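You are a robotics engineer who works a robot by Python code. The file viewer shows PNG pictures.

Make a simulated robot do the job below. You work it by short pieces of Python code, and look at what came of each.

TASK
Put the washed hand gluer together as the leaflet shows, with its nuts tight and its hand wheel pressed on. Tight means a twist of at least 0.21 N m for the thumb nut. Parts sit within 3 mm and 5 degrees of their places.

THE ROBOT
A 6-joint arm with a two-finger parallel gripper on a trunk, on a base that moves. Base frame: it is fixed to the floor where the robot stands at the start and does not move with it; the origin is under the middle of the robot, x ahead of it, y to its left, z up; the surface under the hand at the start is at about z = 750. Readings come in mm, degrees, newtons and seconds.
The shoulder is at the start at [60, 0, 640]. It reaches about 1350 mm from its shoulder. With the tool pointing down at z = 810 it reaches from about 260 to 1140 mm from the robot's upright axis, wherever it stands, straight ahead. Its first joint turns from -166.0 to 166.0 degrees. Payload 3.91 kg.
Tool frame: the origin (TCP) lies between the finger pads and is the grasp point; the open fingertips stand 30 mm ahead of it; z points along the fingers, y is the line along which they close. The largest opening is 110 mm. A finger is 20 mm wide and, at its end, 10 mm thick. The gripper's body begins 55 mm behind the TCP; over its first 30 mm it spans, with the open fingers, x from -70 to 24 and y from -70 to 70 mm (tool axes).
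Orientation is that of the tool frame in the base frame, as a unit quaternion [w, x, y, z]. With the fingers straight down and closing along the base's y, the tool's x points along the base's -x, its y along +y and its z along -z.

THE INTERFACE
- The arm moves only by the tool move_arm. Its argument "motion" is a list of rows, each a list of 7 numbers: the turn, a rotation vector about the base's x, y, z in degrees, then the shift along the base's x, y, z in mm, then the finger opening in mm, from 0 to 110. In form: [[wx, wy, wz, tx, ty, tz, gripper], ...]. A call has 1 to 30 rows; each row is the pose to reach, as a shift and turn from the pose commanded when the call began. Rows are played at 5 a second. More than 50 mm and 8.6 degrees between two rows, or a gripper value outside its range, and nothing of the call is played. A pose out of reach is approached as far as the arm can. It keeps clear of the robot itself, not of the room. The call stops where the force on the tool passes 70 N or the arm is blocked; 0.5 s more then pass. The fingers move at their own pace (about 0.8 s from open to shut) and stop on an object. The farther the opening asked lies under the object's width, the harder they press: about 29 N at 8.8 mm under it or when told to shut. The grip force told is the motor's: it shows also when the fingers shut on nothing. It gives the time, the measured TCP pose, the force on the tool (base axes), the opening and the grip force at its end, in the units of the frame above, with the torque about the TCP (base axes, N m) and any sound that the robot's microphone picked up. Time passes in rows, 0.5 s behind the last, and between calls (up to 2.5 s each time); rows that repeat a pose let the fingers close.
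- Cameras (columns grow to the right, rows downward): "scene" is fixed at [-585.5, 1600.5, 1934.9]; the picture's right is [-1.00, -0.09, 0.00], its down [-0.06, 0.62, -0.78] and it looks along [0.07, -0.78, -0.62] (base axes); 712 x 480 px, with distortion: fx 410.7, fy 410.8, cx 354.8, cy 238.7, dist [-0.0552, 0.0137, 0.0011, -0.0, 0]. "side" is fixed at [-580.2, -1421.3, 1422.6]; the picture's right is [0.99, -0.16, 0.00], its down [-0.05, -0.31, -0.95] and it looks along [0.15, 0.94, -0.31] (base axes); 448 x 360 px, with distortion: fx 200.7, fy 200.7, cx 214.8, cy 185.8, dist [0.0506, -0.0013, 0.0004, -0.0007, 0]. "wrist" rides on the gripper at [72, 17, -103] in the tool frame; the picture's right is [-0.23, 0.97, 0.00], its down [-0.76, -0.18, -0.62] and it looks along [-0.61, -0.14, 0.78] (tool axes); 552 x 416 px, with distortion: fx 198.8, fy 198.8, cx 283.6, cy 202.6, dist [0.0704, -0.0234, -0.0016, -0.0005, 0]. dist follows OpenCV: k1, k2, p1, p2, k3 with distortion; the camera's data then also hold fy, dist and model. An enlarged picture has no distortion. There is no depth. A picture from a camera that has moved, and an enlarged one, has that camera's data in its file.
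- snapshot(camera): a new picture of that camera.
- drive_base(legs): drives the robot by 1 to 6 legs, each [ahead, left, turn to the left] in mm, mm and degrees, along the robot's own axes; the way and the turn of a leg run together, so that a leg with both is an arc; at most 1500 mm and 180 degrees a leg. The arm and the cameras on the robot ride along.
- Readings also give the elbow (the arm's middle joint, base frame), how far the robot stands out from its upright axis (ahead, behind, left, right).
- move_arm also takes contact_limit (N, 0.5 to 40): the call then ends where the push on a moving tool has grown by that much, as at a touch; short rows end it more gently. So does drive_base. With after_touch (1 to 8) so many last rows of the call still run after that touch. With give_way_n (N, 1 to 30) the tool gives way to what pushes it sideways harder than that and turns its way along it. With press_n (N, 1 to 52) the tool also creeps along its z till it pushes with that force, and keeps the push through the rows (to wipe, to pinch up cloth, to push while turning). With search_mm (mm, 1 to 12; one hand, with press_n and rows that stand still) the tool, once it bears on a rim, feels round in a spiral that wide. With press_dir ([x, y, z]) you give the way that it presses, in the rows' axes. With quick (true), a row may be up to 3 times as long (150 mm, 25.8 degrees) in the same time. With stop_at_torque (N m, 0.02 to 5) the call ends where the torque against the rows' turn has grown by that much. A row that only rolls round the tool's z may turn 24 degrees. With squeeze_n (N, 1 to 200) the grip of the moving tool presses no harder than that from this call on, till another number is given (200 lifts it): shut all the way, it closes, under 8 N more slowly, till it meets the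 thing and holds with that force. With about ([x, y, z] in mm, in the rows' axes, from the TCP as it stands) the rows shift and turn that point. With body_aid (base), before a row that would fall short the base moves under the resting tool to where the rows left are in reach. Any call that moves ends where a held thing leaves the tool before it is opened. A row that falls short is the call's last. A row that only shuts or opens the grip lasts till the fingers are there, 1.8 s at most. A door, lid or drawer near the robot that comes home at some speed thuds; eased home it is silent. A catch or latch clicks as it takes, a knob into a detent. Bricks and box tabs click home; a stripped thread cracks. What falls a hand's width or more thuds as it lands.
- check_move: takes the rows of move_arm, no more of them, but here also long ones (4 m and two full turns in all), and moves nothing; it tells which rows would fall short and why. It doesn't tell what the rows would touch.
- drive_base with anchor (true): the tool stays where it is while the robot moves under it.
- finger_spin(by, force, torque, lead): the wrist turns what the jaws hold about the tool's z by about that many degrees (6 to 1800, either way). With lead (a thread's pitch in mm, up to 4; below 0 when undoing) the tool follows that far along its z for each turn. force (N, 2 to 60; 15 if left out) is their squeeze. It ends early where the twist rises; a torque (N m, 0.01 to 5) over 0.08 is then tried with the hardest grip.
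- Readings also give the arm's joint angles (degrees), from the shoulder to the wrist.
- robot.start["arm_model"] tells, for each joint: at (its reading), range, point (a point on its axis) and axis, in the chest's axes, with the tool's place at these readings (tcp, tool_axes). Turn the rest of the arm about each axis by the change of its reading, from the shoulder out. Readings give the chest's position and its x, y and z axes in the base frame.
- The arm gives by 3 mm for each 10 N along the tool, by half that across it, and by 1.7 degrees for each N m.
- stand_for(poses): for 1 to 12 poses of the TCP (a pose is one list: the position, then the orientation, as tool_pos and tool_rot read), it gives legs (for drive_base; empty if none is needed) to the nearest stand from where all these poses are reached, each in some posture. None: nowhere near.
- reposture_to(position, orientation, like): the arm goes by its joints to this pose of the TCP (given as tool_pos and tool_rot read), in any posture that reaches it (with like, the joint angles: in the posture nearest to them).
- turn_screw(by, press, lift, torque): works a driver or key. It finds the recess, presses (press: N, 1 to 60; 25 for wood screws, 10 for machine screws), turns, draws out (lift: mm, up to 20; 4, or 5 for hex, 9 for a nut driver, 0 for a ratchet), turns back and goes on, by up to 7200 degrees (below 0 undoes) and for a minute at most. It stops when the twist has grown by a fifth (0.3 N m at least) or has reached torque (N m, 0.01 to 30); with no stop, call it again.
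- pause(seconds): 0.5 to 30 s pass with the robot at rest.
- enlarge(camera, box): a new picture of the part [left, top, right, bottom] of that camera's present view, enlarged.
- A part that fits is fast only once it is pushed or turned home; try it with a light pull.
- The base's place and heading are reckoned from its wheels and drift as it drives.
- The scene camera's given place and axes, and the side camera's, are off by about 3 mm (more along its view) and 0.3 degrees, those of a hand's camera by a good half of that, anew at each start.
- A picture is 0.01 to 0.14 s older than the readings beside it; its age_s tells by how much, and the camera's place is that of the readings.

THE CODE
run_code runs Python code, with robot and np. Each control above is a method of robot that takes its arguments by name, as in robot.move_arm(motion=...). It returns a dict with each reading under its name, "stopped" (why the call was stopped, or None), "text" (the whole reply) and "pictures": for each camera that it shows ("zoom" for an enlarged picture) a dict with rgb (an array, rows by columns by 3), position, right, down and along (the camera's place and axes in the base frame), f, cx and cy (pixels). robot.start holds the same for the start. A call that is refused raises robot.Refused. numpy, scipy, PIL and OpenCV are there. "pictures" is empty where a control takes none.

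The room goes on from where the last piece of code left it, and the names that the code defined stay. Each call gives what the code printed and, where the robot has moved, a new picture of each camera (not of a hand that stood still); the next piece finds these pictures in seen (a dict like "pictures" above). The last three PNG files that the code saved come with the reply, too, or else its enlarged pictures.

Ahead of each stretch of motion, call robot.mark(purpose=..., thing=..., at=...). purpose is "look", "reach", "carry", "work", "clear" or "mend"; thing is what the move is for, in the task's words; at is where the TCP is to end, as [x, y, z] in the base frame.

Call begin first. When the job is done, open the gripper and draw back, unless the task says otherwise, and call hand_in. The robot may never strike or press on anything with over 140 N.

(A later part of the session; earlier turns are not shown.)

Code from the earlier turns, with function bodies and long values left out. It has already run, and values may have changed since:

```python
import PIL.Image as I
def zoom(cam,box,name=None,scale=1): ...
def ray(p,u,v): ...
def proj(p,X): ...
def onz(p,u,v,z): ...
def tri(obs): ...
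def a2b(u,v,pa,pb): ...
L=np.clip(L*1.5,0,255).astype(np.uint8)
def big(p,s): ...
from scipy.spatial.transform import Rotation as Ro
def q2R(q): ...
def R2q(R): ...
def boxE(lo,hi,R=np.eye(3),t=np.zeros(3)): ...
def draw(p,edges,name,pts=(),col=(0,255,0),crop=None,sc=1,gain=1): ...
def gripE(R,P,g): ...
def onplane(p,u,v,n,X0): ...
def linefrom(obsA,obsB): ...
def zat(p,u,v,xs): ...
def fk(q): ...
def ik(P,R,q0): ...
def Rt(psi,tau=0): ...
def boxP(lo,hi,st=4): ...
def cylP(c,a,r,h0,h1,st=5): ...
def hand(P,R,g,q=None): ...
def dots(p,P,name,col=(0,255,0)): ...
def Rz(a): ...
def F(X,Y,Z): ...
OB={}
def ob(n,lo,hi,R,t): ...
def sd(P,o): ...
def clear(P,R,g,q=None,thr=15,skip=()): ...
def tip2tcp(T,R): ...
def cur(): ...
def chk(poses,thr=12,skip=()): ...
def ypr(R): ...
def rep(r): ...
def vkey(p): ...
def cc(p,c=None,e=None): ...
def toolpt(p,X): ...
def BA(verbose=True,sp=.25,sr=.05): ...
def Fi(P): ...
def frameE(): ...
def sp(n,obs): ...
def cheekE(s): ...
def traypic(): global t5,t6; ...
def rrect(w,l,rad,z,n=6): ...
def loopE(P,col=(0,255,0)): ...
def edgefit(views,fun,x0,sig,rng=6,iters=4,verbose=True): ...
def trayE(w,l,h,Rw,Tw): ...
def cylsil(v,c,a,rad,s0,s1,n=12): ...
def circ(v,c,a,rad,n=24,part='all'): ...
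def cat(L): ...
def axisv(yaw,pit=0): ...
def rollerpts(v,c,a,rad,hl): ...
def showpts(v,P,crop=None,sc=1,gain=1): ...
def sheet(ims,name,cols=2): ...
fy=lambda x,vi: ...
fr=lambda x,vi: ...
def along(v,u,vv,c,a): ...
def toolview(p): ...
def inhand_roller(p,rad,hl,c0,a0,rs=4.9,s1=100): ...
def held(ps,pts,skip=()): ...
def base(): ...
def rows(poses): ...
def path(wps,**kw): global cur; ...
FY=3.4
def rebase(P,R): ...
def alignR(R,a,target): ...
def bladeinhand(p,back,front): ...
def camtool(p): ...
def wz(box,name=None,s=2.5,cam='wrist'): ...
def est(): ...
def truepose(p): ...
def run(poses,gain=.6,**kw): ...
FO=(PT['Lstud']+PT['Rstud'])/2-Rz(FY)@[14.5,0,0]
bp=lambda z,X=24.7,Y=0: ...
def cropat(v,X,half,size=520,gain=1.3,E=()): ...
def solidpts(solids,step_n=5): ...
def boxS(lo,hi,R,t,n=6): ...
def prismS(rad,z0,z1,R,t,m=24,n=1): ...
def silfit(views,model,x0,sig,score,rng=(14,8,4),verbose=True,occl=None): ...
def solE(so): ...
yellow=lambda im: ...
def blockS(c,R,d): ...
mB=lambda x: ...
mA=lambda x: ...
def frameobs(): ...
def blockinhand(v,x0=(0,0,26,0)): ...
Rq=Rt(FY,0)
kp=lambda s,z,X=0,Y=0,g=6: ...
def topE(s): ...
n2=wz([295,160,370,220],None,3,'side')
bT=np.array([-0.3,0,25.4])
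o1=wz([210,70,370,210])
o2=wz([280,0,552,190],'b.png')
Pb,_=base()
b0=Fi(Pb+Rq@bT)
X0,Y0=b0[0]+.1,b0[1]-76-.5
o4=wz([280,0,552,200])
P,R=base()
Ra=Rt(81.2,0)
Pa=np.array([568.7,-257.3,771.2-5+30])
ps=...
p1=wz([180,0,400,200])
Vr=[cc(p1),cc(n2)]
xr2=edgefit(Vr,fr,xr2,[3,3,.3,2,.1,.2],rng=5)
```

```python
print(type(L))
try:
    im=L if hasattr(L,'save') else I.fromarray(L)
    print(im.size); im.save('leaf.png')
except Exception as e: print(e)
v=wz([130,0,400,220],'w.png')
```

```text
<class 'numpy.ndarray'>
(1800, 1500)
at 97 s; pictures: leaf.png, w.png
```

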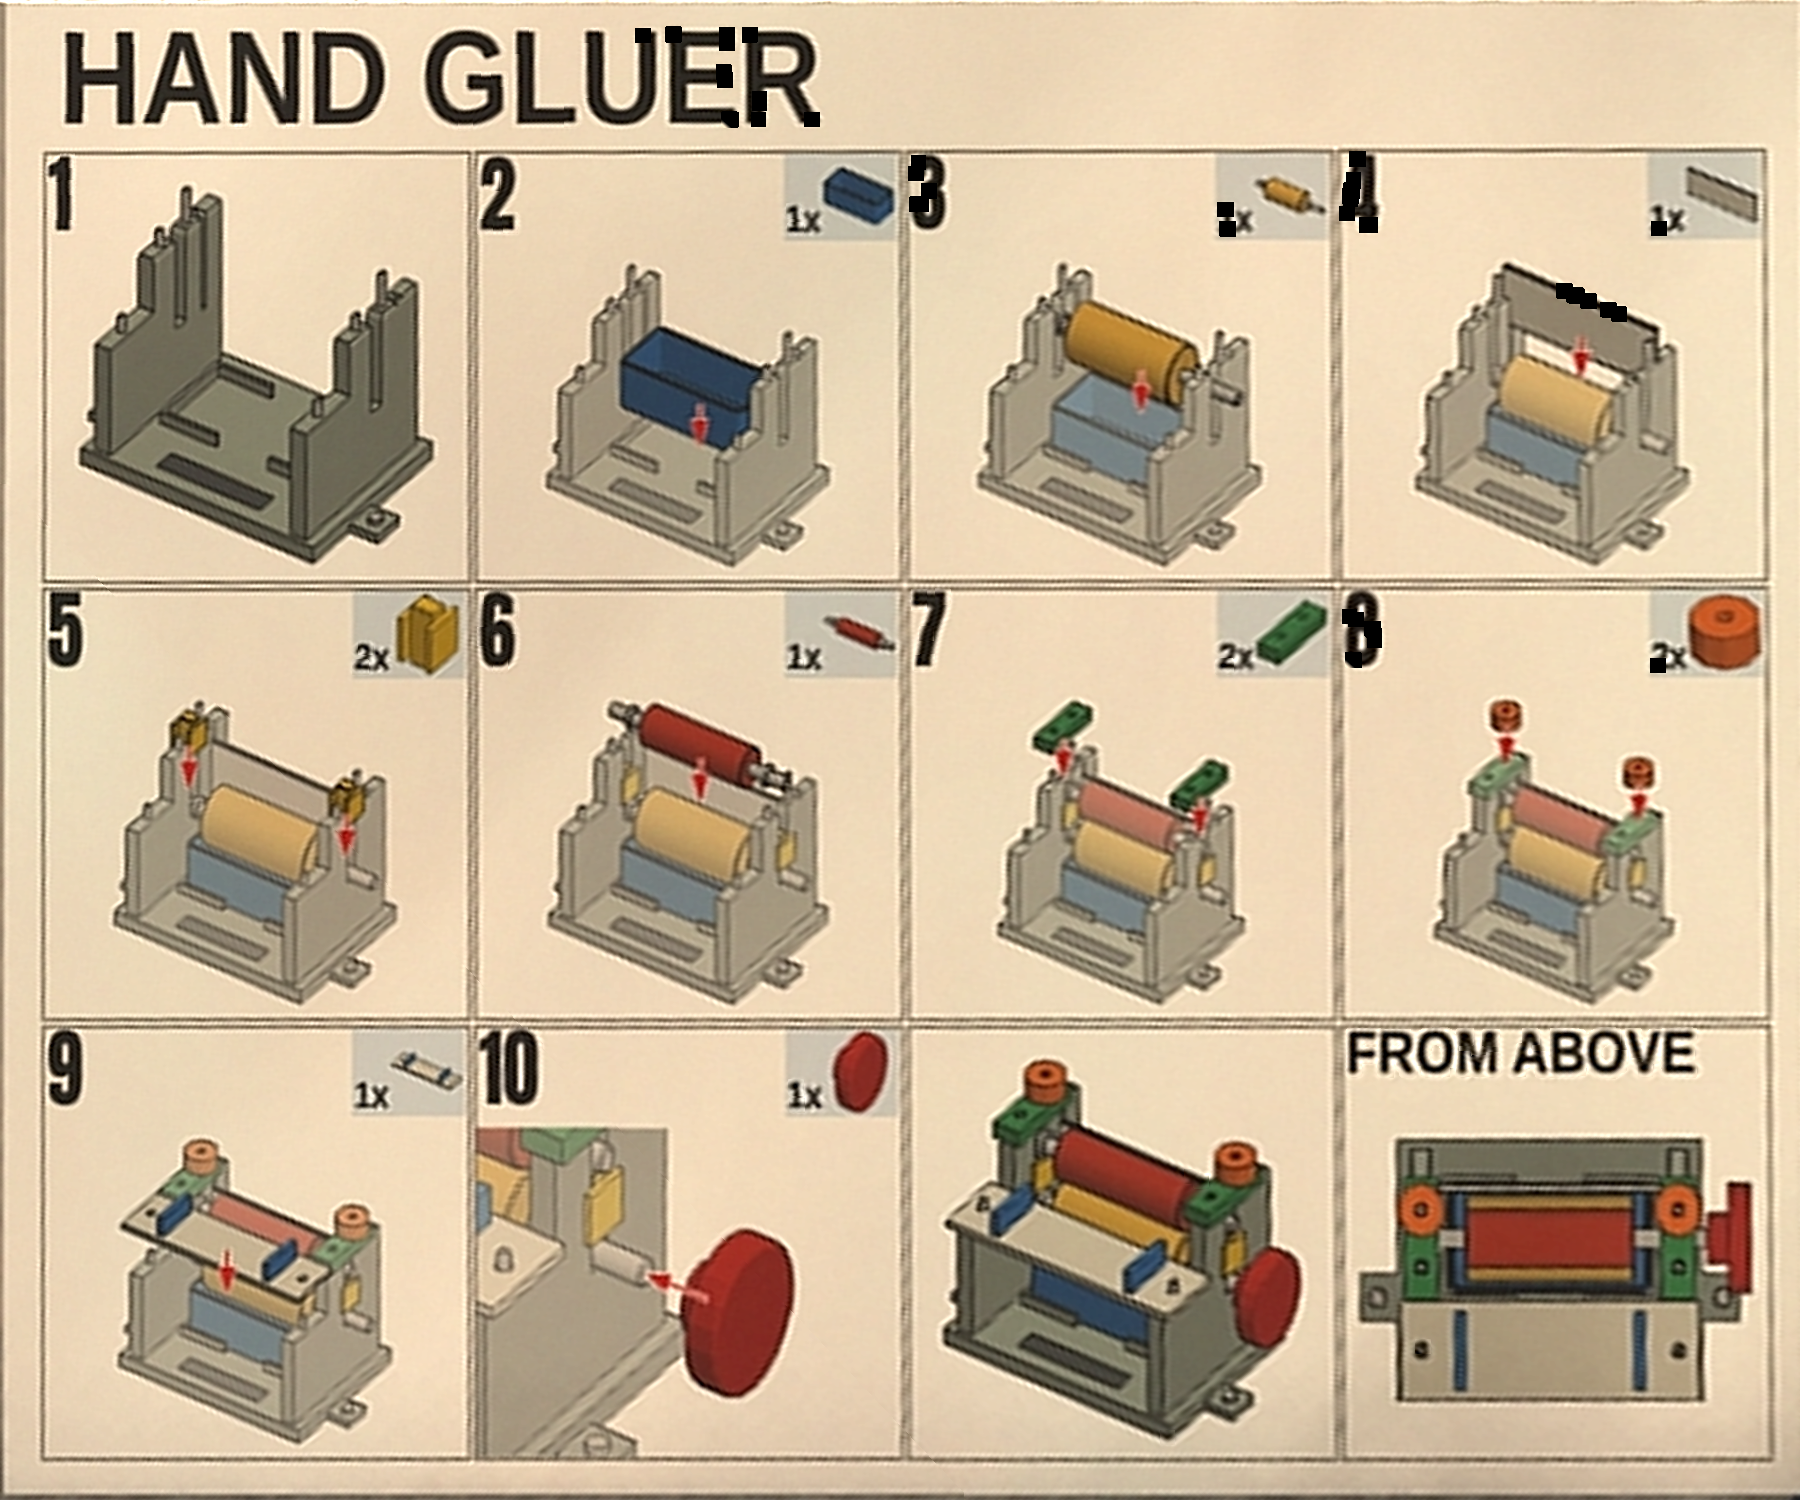

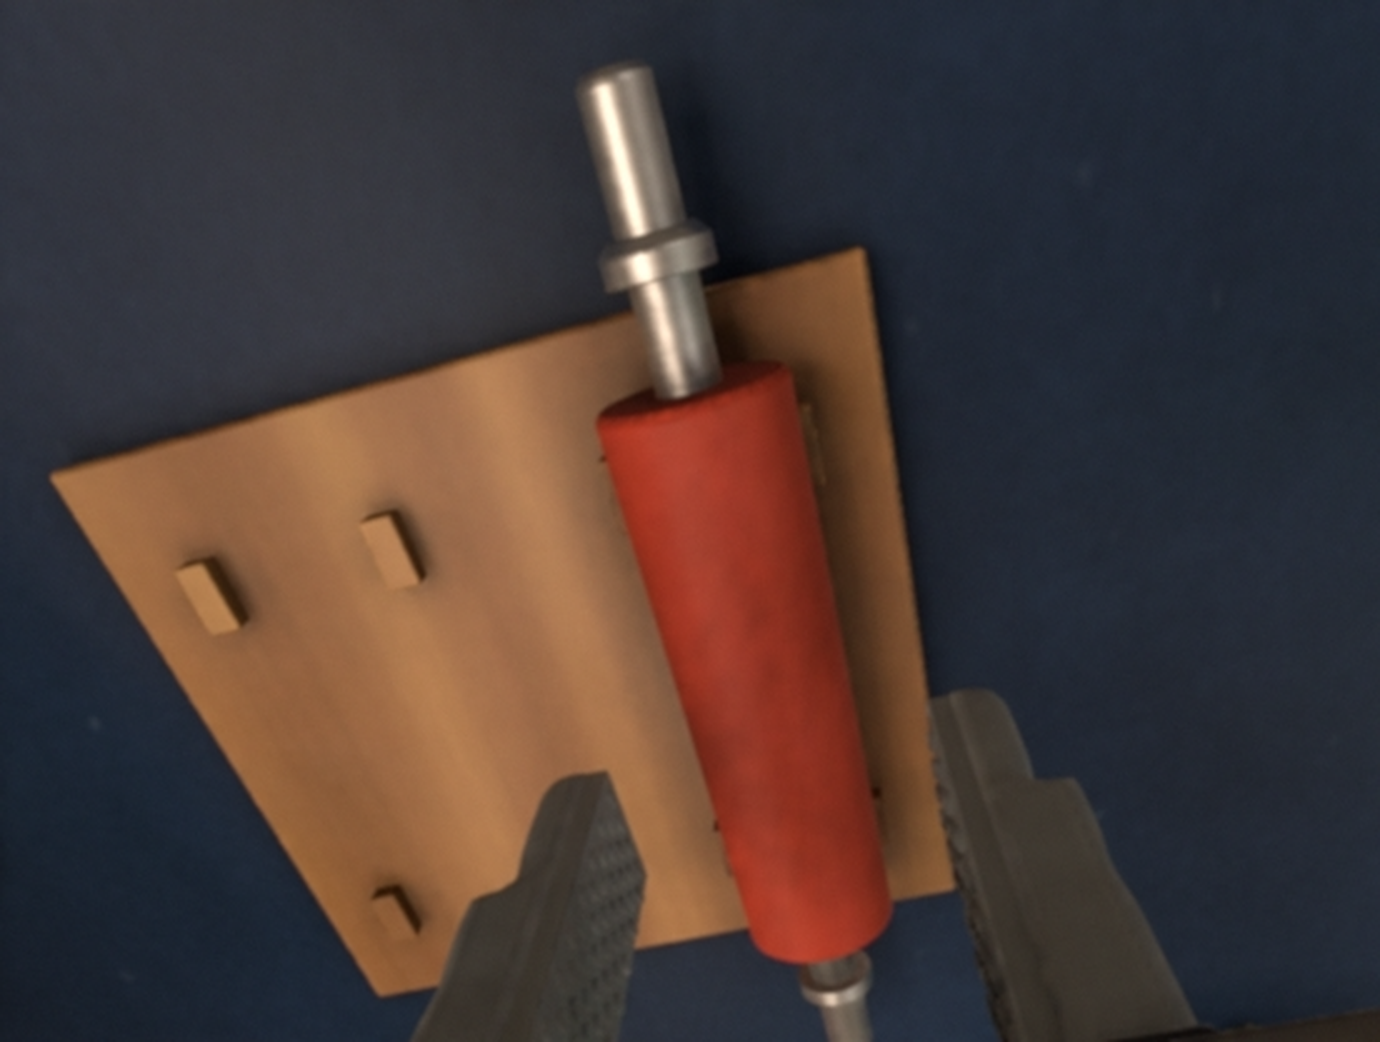

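```python
robot.mark(purpose="reach",thing="red pressure roller",at=[567.5,-258,796])
R=Rt(81,0)
ps=path([([567.5,-258.2,795.8],R,44)],v=20)
ps+=[(ps[-1][0],R,18)]*2
r=run(ps)
v=wz([130,0,400,220],'w.png')
```

```text
stop: None | tcp [ 568.7 -257.1  796.4] tip [ 568.6 -257.3  766.4] psi,tau,roll [80.83, -0.34, 0.14] F [-0.2, 0.6, 0.5] T [-0.01, 0.0, -0.02] gap 29.1 gf 28.9
    mean force: [-0.15, -0.03, 0.29] / joints allow a turn about the tool's z of: [280.0, -60.0]
   est [ 568.2 -257.9  796.3] frame [  27.8 -252.7  796.3] [80.88, -0.26, 0.14] err [0.7 0.3 0.5]
at 99 s; pictures: scene, wrist, side, w.png
```

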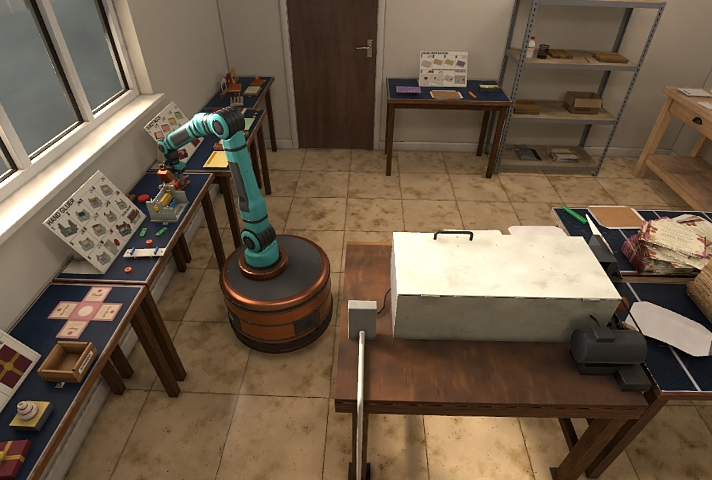

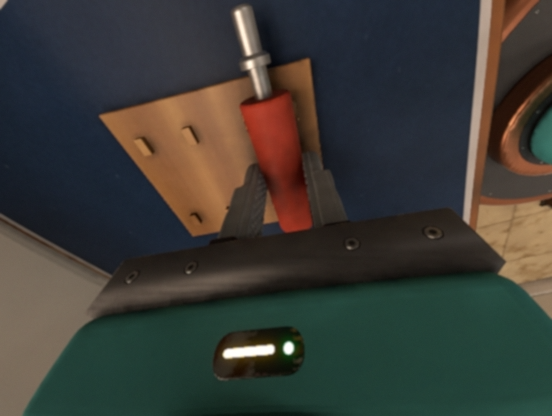

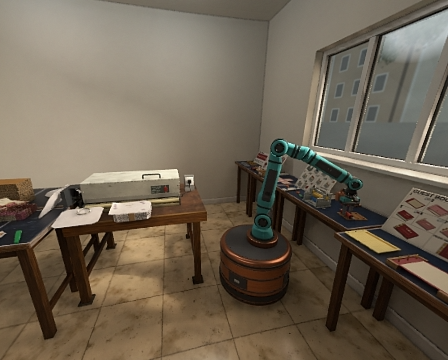

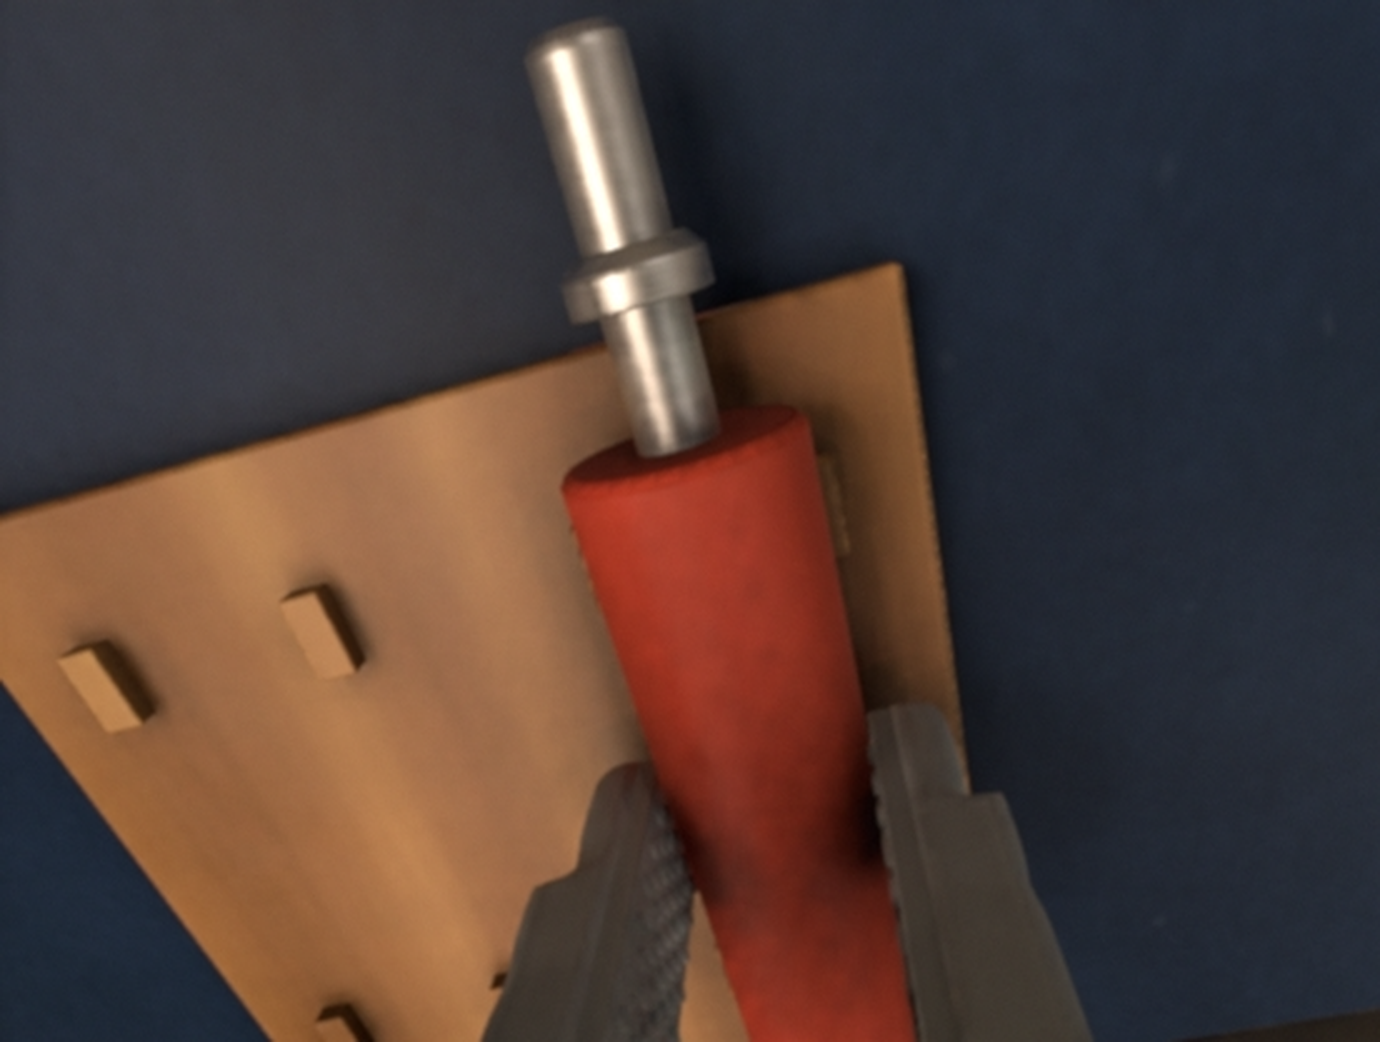

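```python
rc,ra=inhand_roller(v,15,49.7,np.array([0,0,24.5]),np.array([1.,0,0]),s1=83)
print(rc,ra)
def Rroll(psi,ang):
    # lean the hand's body toward -X of the frame by ang about the frame Y
    return Ro.from_rotvec(np.radians(-ang)*(Rz(FY)@np.array([0,1.,0]))).as_matrix()@Rt(psi,0)
Rr=Rroll(93.4,28);print(Rr[:,2],Rr[:,0])
```

```text
[0.57, 0.19, 23.4, -0.31, -3.88] sd [0.12, 0.13, 0.6, 0.11, 0.36] rms px 1.97 n 63
[ 0.6  0.2 23.4] [ 1.  -0.   0.1]
[ 0.5  0.  -0.9] [ 0.1 -1.   0. ]
at 99 s; pictures: a.png
```

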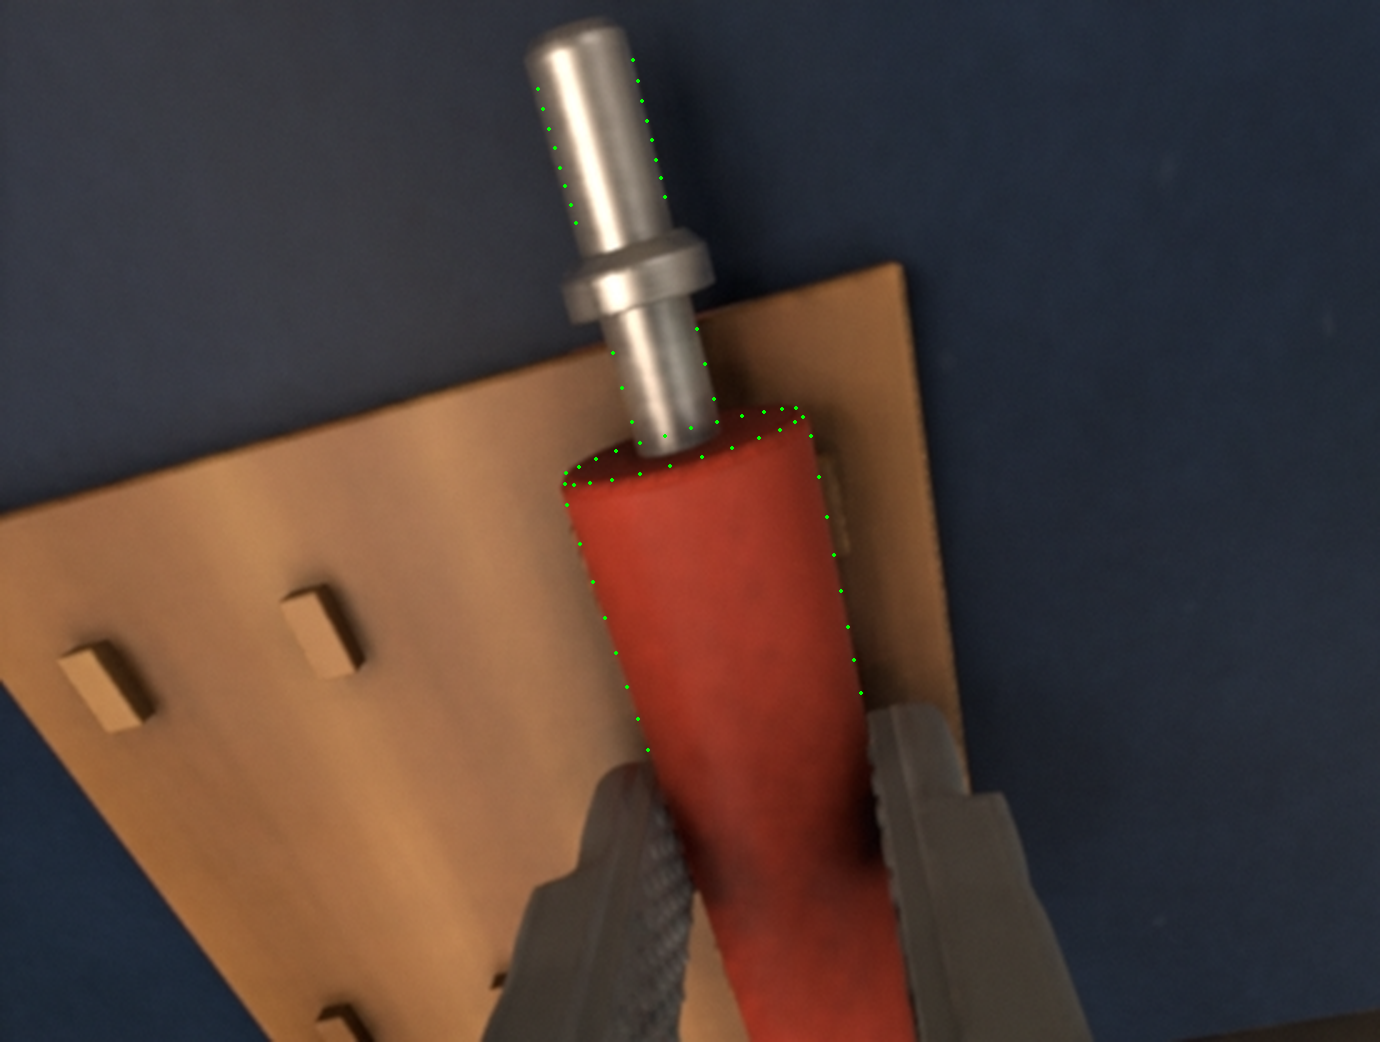

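```python
tv=toolview(v);T_,R_=v['tool']
def f(x,vi):
    c=x[:3];a=Ro.from_euler('zy',[x[3],x[4]],degrees=True).as_matrix()@np.array([1.,0,0]);rad=x[5];rs=x[6];hl=50
    return cat([cylsil(tv,c,a,rad,15,hl-3,8),circ(tv,c+(hl-.3)*a,a,rad,part='back'),circ(tv,c+(hl-.6)*a,a,rad-.3,part='front'),cylsil(tv,c,a,rs,72,83,8),cylsil(tv,c,a,rs,53,60,3)])
up=R_.T@np.array([0,0,1.]);print(up.round(4).tolist())
x=edgefit([tv],f,np.array([0.3,0.2,24.8,0,0,15,4.9]),[2,2,.5,1,.05,.5,.5],rng=10)
rc=x[:3];ra=Ro.from_euler('zy',[x[3],x[4]],degrees=True).as_matrix()@np.array([1.,0,0])
P1,_=f(x,0)
P2,_=cat([circ(tv,rc+s*ra,ra,rr,part='front') for s,rr in((64.5,7.5),(67.5,7.5),(69.5,5),(86.5,4.2))])
showpts(tv,np.vstack([P1,P2]),crop=(450,0,950,600),sc=2).save('a.png')
```

```text
[0.004, 0.0025, -1.0]
[0.91, 0.22, 24.84, -0.15, -0.07, 14.85, 4.96] sd [0.15, 0.13, 0.5, 0.1, 0.11, 0.09, 0.05] rms px 2.8 n 69
at 99 s; pictures: a.png
```

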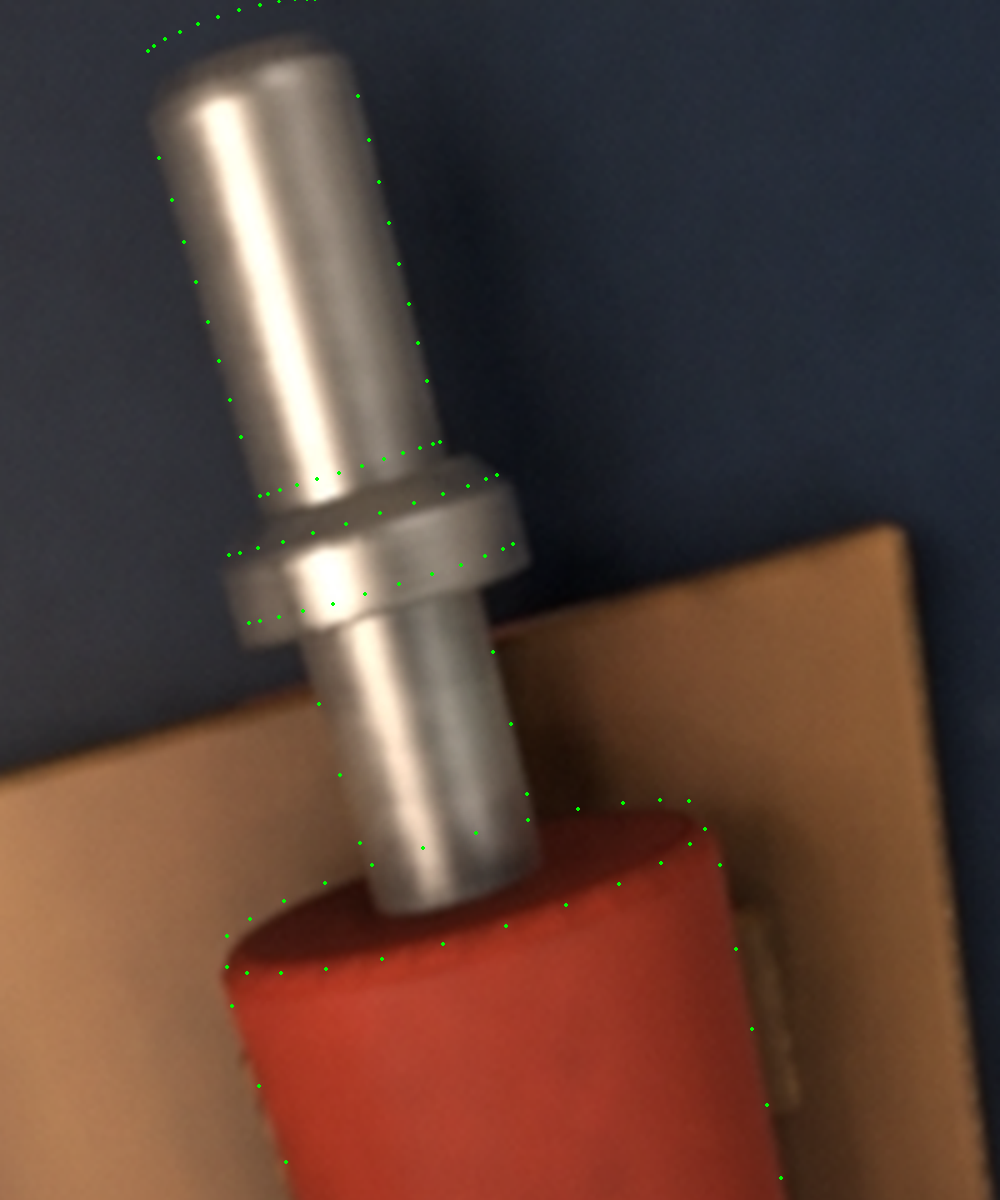

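```python
rc=np.array([0.1,0.2,24.6]);ra=np.array([1.,-0.003,0])
OB.pop('red',None)
def tcp_for(c,R): return np.array(c)-R@rc
P0,R0=base()
c0=P0+R0@rc
Rr=Rroll(93.4,28)
def Rmix(a,b,s): return (Ro.from_rotvec(s*Ro.from_matrix(b@a.T).as_rotvec())*Ro.from_matrix(a)).as_matrix()
R1=Rmix(R0,Rr,.3);R2=Rmix(R0,Rr,.95)
wps=[(P0+[0,0,35],R0,18),(tcp_for([558,-215,912],R1),R1,18),(tcp_for(F(0,-15,918),R2),R2,18),(tcp_for(F(0,0,905),Rr),Rr,18),(tcp_for(F(0,0,874),Rr),Rr,18)]
ps=path(wps,v=40,blend=18)
pts=np.vstack([cylP(rc,ra,15,-50,50),cylP(rc,ra,5,-86,86,3),cylP(rc,ra,8,63,68),cylP(rc,ra,8,-68,-63)])
chk([(a,b,30) for a,b,c in ps],thr=20);held(ps,pts,skip=('table',))
print(clear(tcp_for(F(0,0,846.5),Rr),Rr,30,thr=20),clear(tcp_for(F(0,0,846.5),Rr),Rr,38,thr=20))
print(robot.check_move(motion=rows(ps))['text'][:400])
```

```text
rows 12 q end [  2.2 -21.5   0.  130.2   3.8  43.4 -97.8] near {}
held near {'studR': (6.0, 11), 'cheekL': (4.4, 11), 'studL': (6.2, 11), 'pinL': (6.5, 11), 'cheekR': (4.6, 11), 'pinR': (6.7, 11), 'blade': (18.7, 11)}
{'fing/yel': 5.6, 'fing/yel2': 3.9, 'fing/blade': 3.1} {'fing/yel': 5.5, 'fing/yel2': 5.9, 'fing/blade': 3.0}
every row is in reach
at 99 s; pictures: scene, wrist, side
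```

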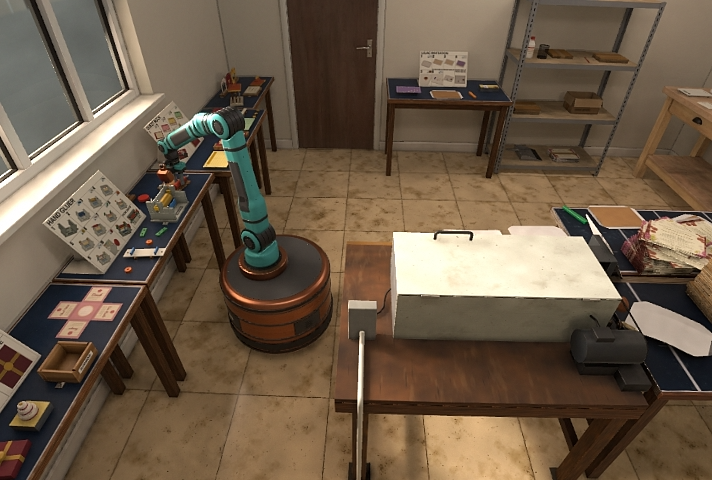

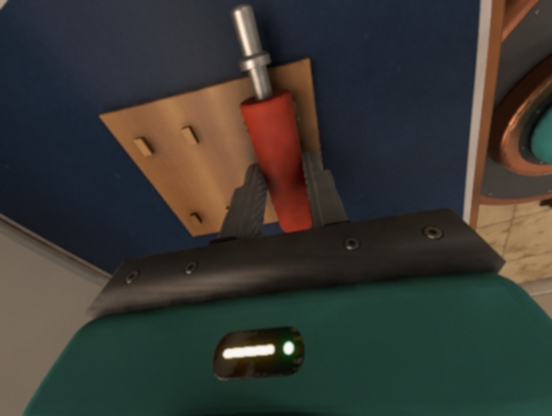

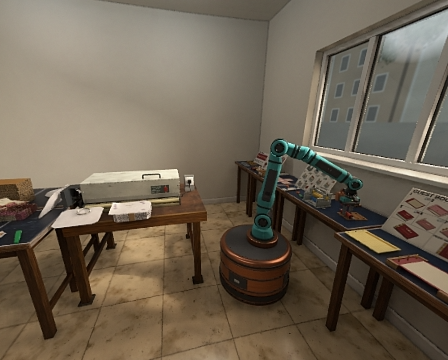

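```python
wps=[(P0+[0,0,35],R0,18),(tcp_for([558,-215,914],R1),R1,18),(tcp_for(F(0,-25,920),Rr),Rr,18),(tcp_for(F(0,0,908),Rr),Rr,18),(tcp_for(F(0,0,877),Rr),Rr,18)]
dense=path(wps,v=40,blend=18,n=80,ease=False);held(dense[:-8],pts,skip=('table',))
ps=path(wps,v=34,blend=18,w=6.5)
robot.mark(purpose="carry",thing="red pressure roller",at=tcp_for(F(0,0,846.5),Rr).round(1).tolist())
r=run(ps)
v=wz([130,0,400,220],'w.png')
```

```text
held near {'studR': (19.9, 46)}
stop: None | tcp [513.8  -6.8 899. ] tip [527.8  -5.9 872.5] psi,tau,roll [93.76, -0.02, -27.93] F [0.3, -0.3, -2.1] T [-0.01, 0.03, -0.03] gap 29.1 gf 29.0
    joints allow a turn about the tool's z of: [270.0, -70.0]
   est [514.3  -6.8 899. ] frame [-11.1   1.1 899. ] [93.67, -0.02, -27.87] err [0.2 1.1 0.2]
at 103 s; pictures: scene, wrist, side, w.png
```

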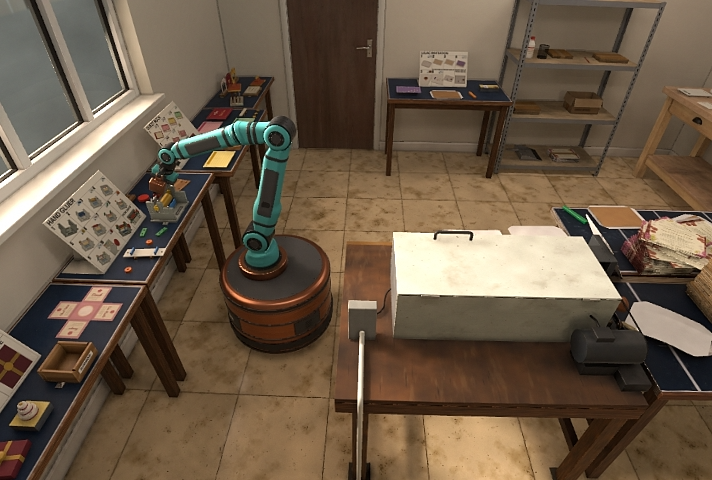

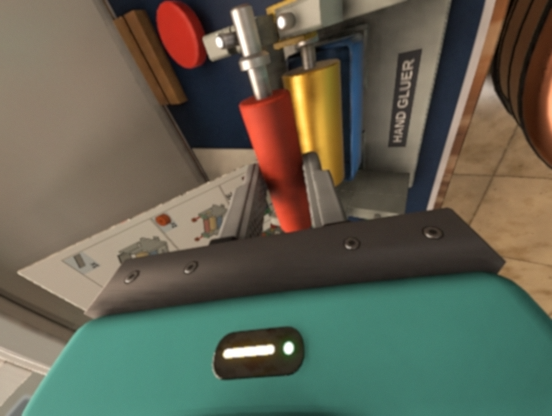

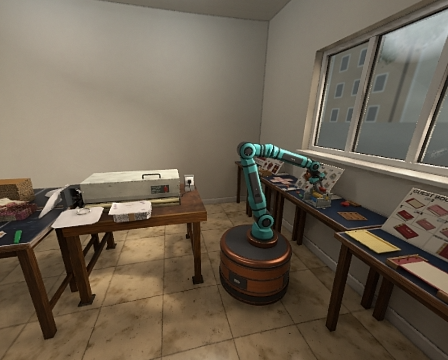

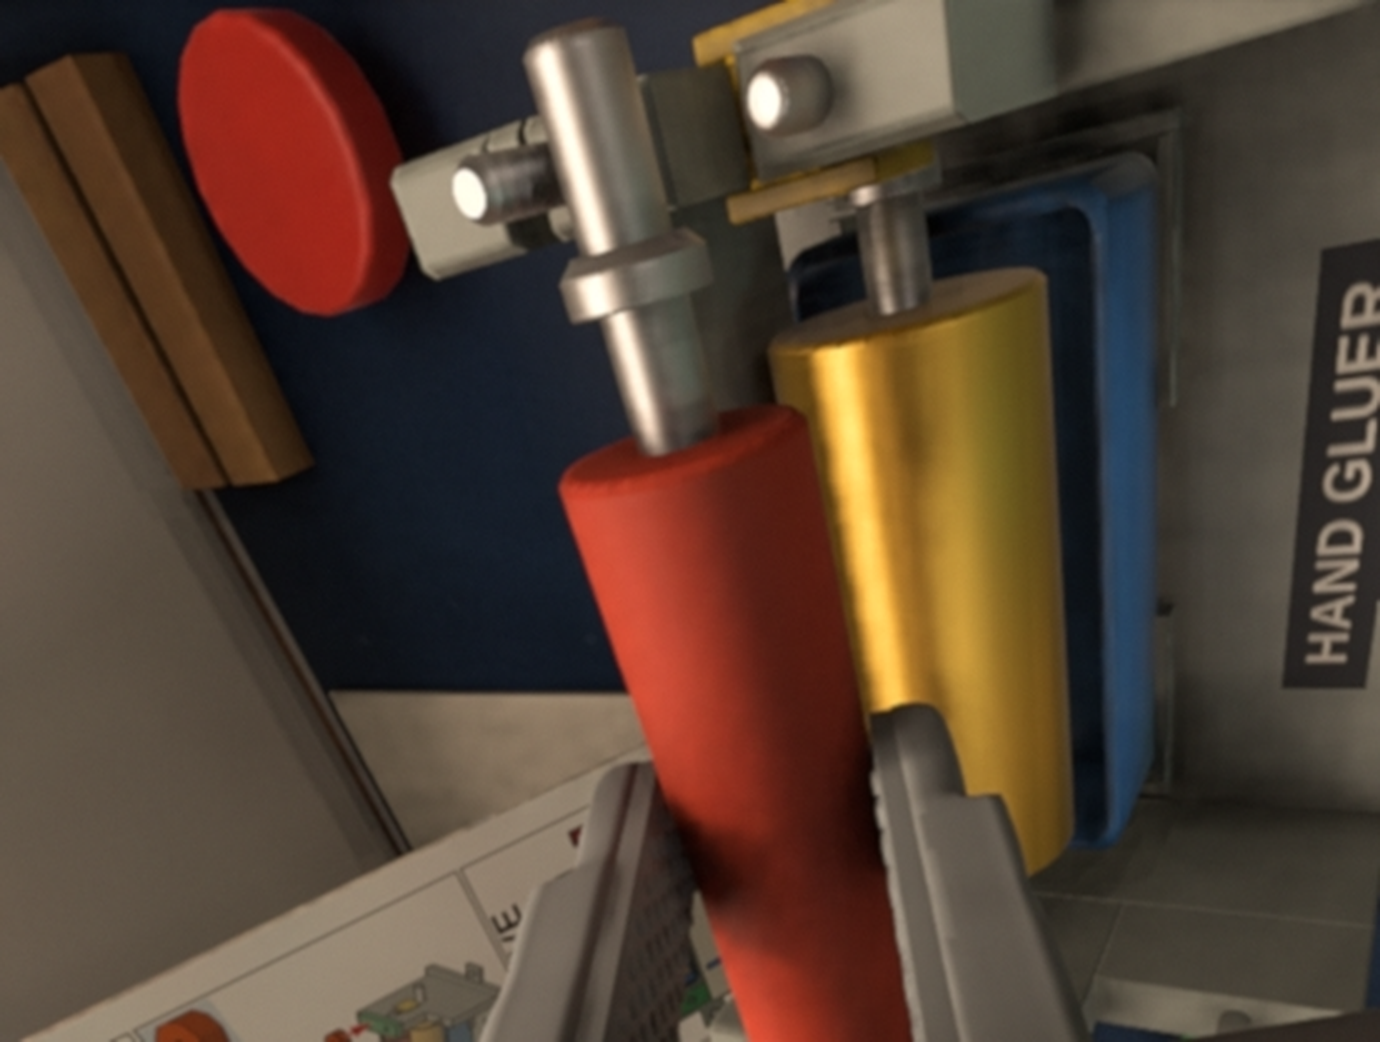

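```python
vw1=v
c=cc(v)
st=Fi(onz(c,469,193,881.5));pn=Fi(onz(c,764,100,869));print(st,pn)
T_,R_=v['tool'];print('roller centre',Fi(T_+R_@rc),'ends',Fi(T_+R_@(rc+76*ra)),Fi(T_+R_@(rc-76*ra)))
E=[]
for lo,hi in (([-28,-82,829],[-5.5,-70,862]),([5.5,-82,829],[36,-70,862])): E+=boxE(lo,hi,Rz(FY),FO)
draw(c,E,'a.png',pts=[F(14.5,-76,881.5),F(-14.5,-76,869)],crop=(350,0,1100,400),sc=2)
```

```text
[ 15.6 -76.1 881.5] [-13.5 -76.3 869. ]
roller centre [  0.4   1.1 877.2] ends [  0.9 -74.9 877.3] [ -0.1  77.1 877.1]
at 103 s; pictures: a.png
```

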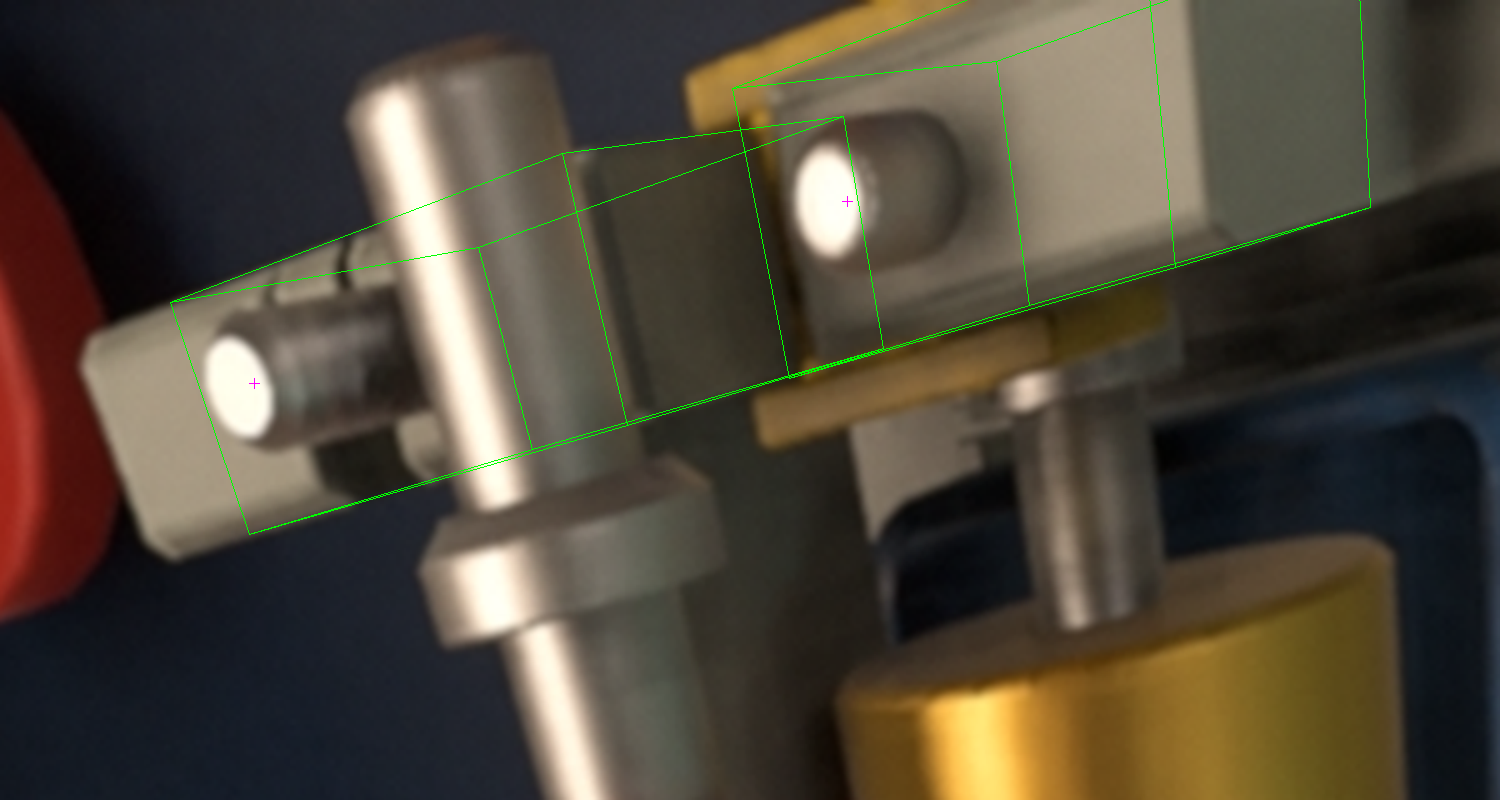

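```python
zs=[872,868,865,862,858,854,850,847.5,845.5,844]
ps=[(tcp_for(F(0.3,0,z),Rr),Rr,18) for z in zs]
r=run(ps,contact_limit=8)
v=wz([130,0,400,220],'w.png');T_,R_=v['tool'];print('roller centre',Fi(T_+R_@rc))
```

```text
stop: stopped in row 10: the force on the tool changed by as much as was asked; the commanded pose now lies on the row's line, as far along as the tool got | tcp [514.2  -8.5 869.7] tip [528.3  -7.9 843.2] psi,tau,roll [93.54, -0.53, -28.08] F [-3.7, -0.3, 1.3] T [-0.14, 0.06, -0.1] gap 29.1 gf 28.7
    joints allow a turn about the tool's z of: [270.0, -70.0] / stopped in row 10: the force on the tool changed by as much as was asked; the commanded pose now lies on the row's line, as far along as the tool got
   est [513.2  -8.3 869.4] frame [-12.3  -0.3 869.4] [93.47, -0.41, -28.06] err [-1.2 -0.4  3.6]
roller centre [ -1.3  -0.4 847.5]
at 105 s; pictures: scene, wrist, side, w.png
```

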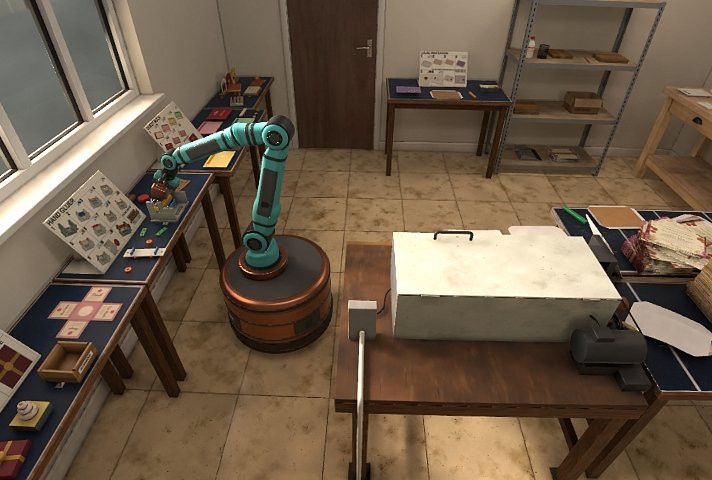

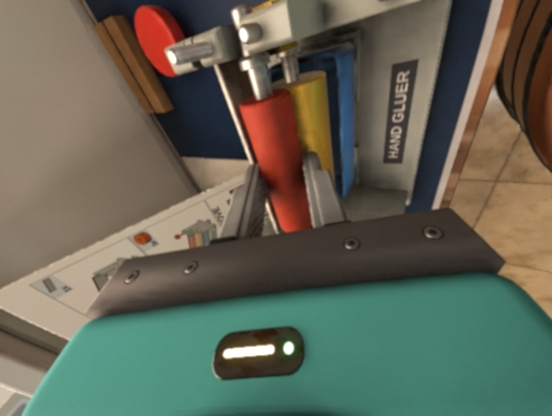

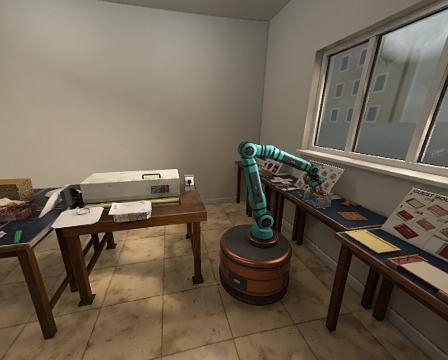

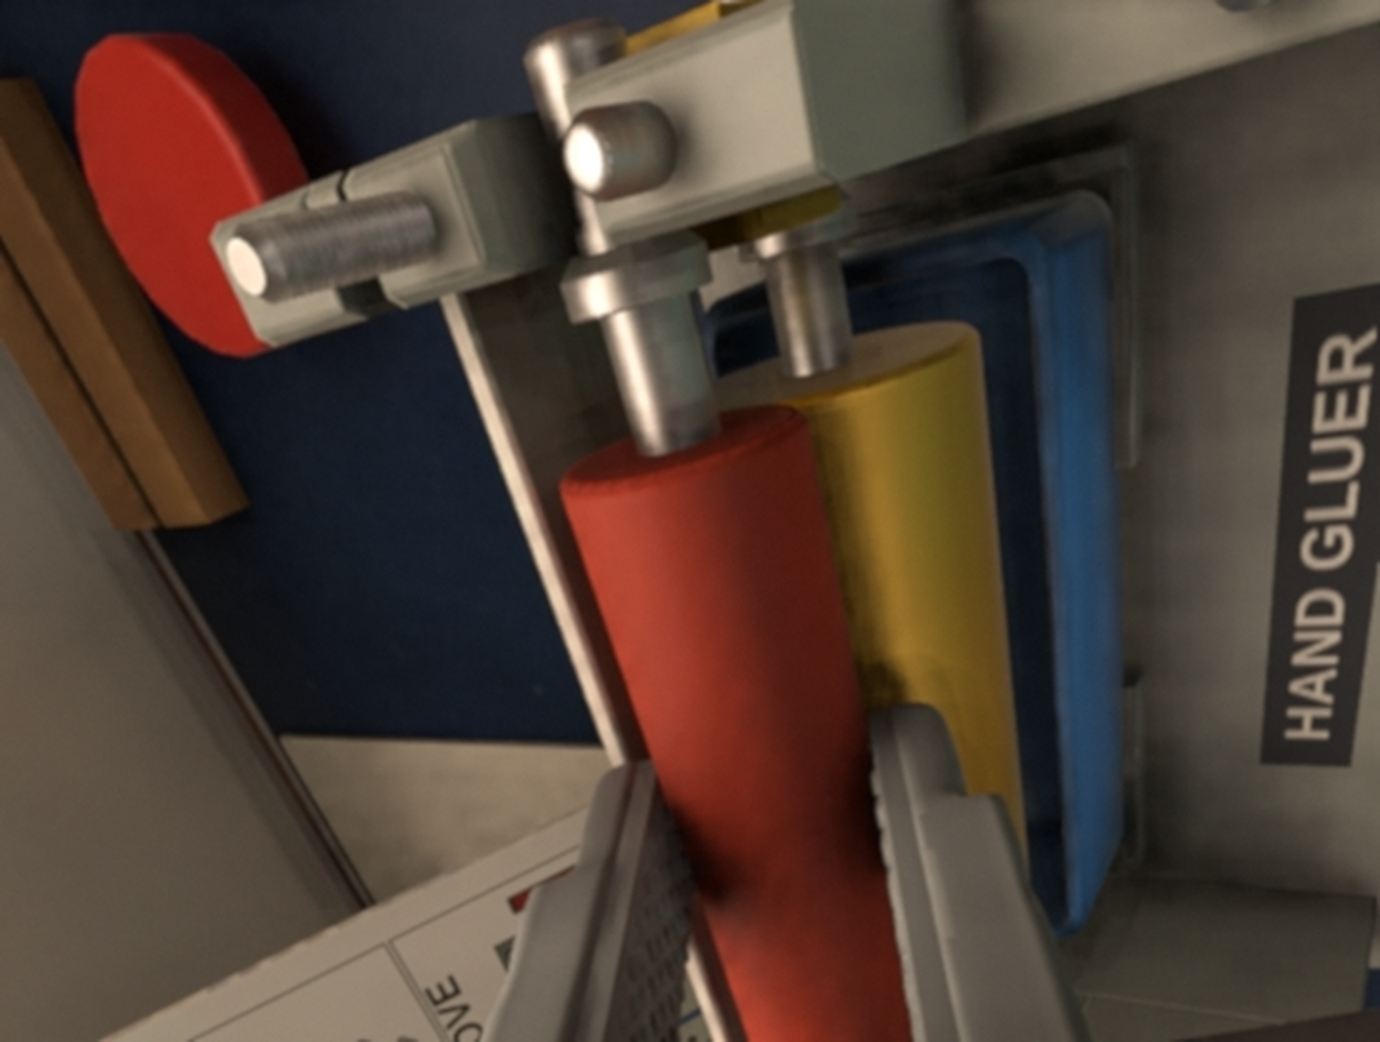

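```python
vw2=v
s3=wz([120,215,175,265],None,s=2.5,cam='scene')
ims=[]
for vv in (o2,o4,s3):
    for X in ([477,155.5,754],[563,169,754]):
        try: ims.append(cropat(vv,np.array(X,float),50,size=560,gain=1.5))
        except Exception as e: print(e)
sheet(ims,'a.png',cols=2)
```

```text
at 105 s; pictures: a.png
```

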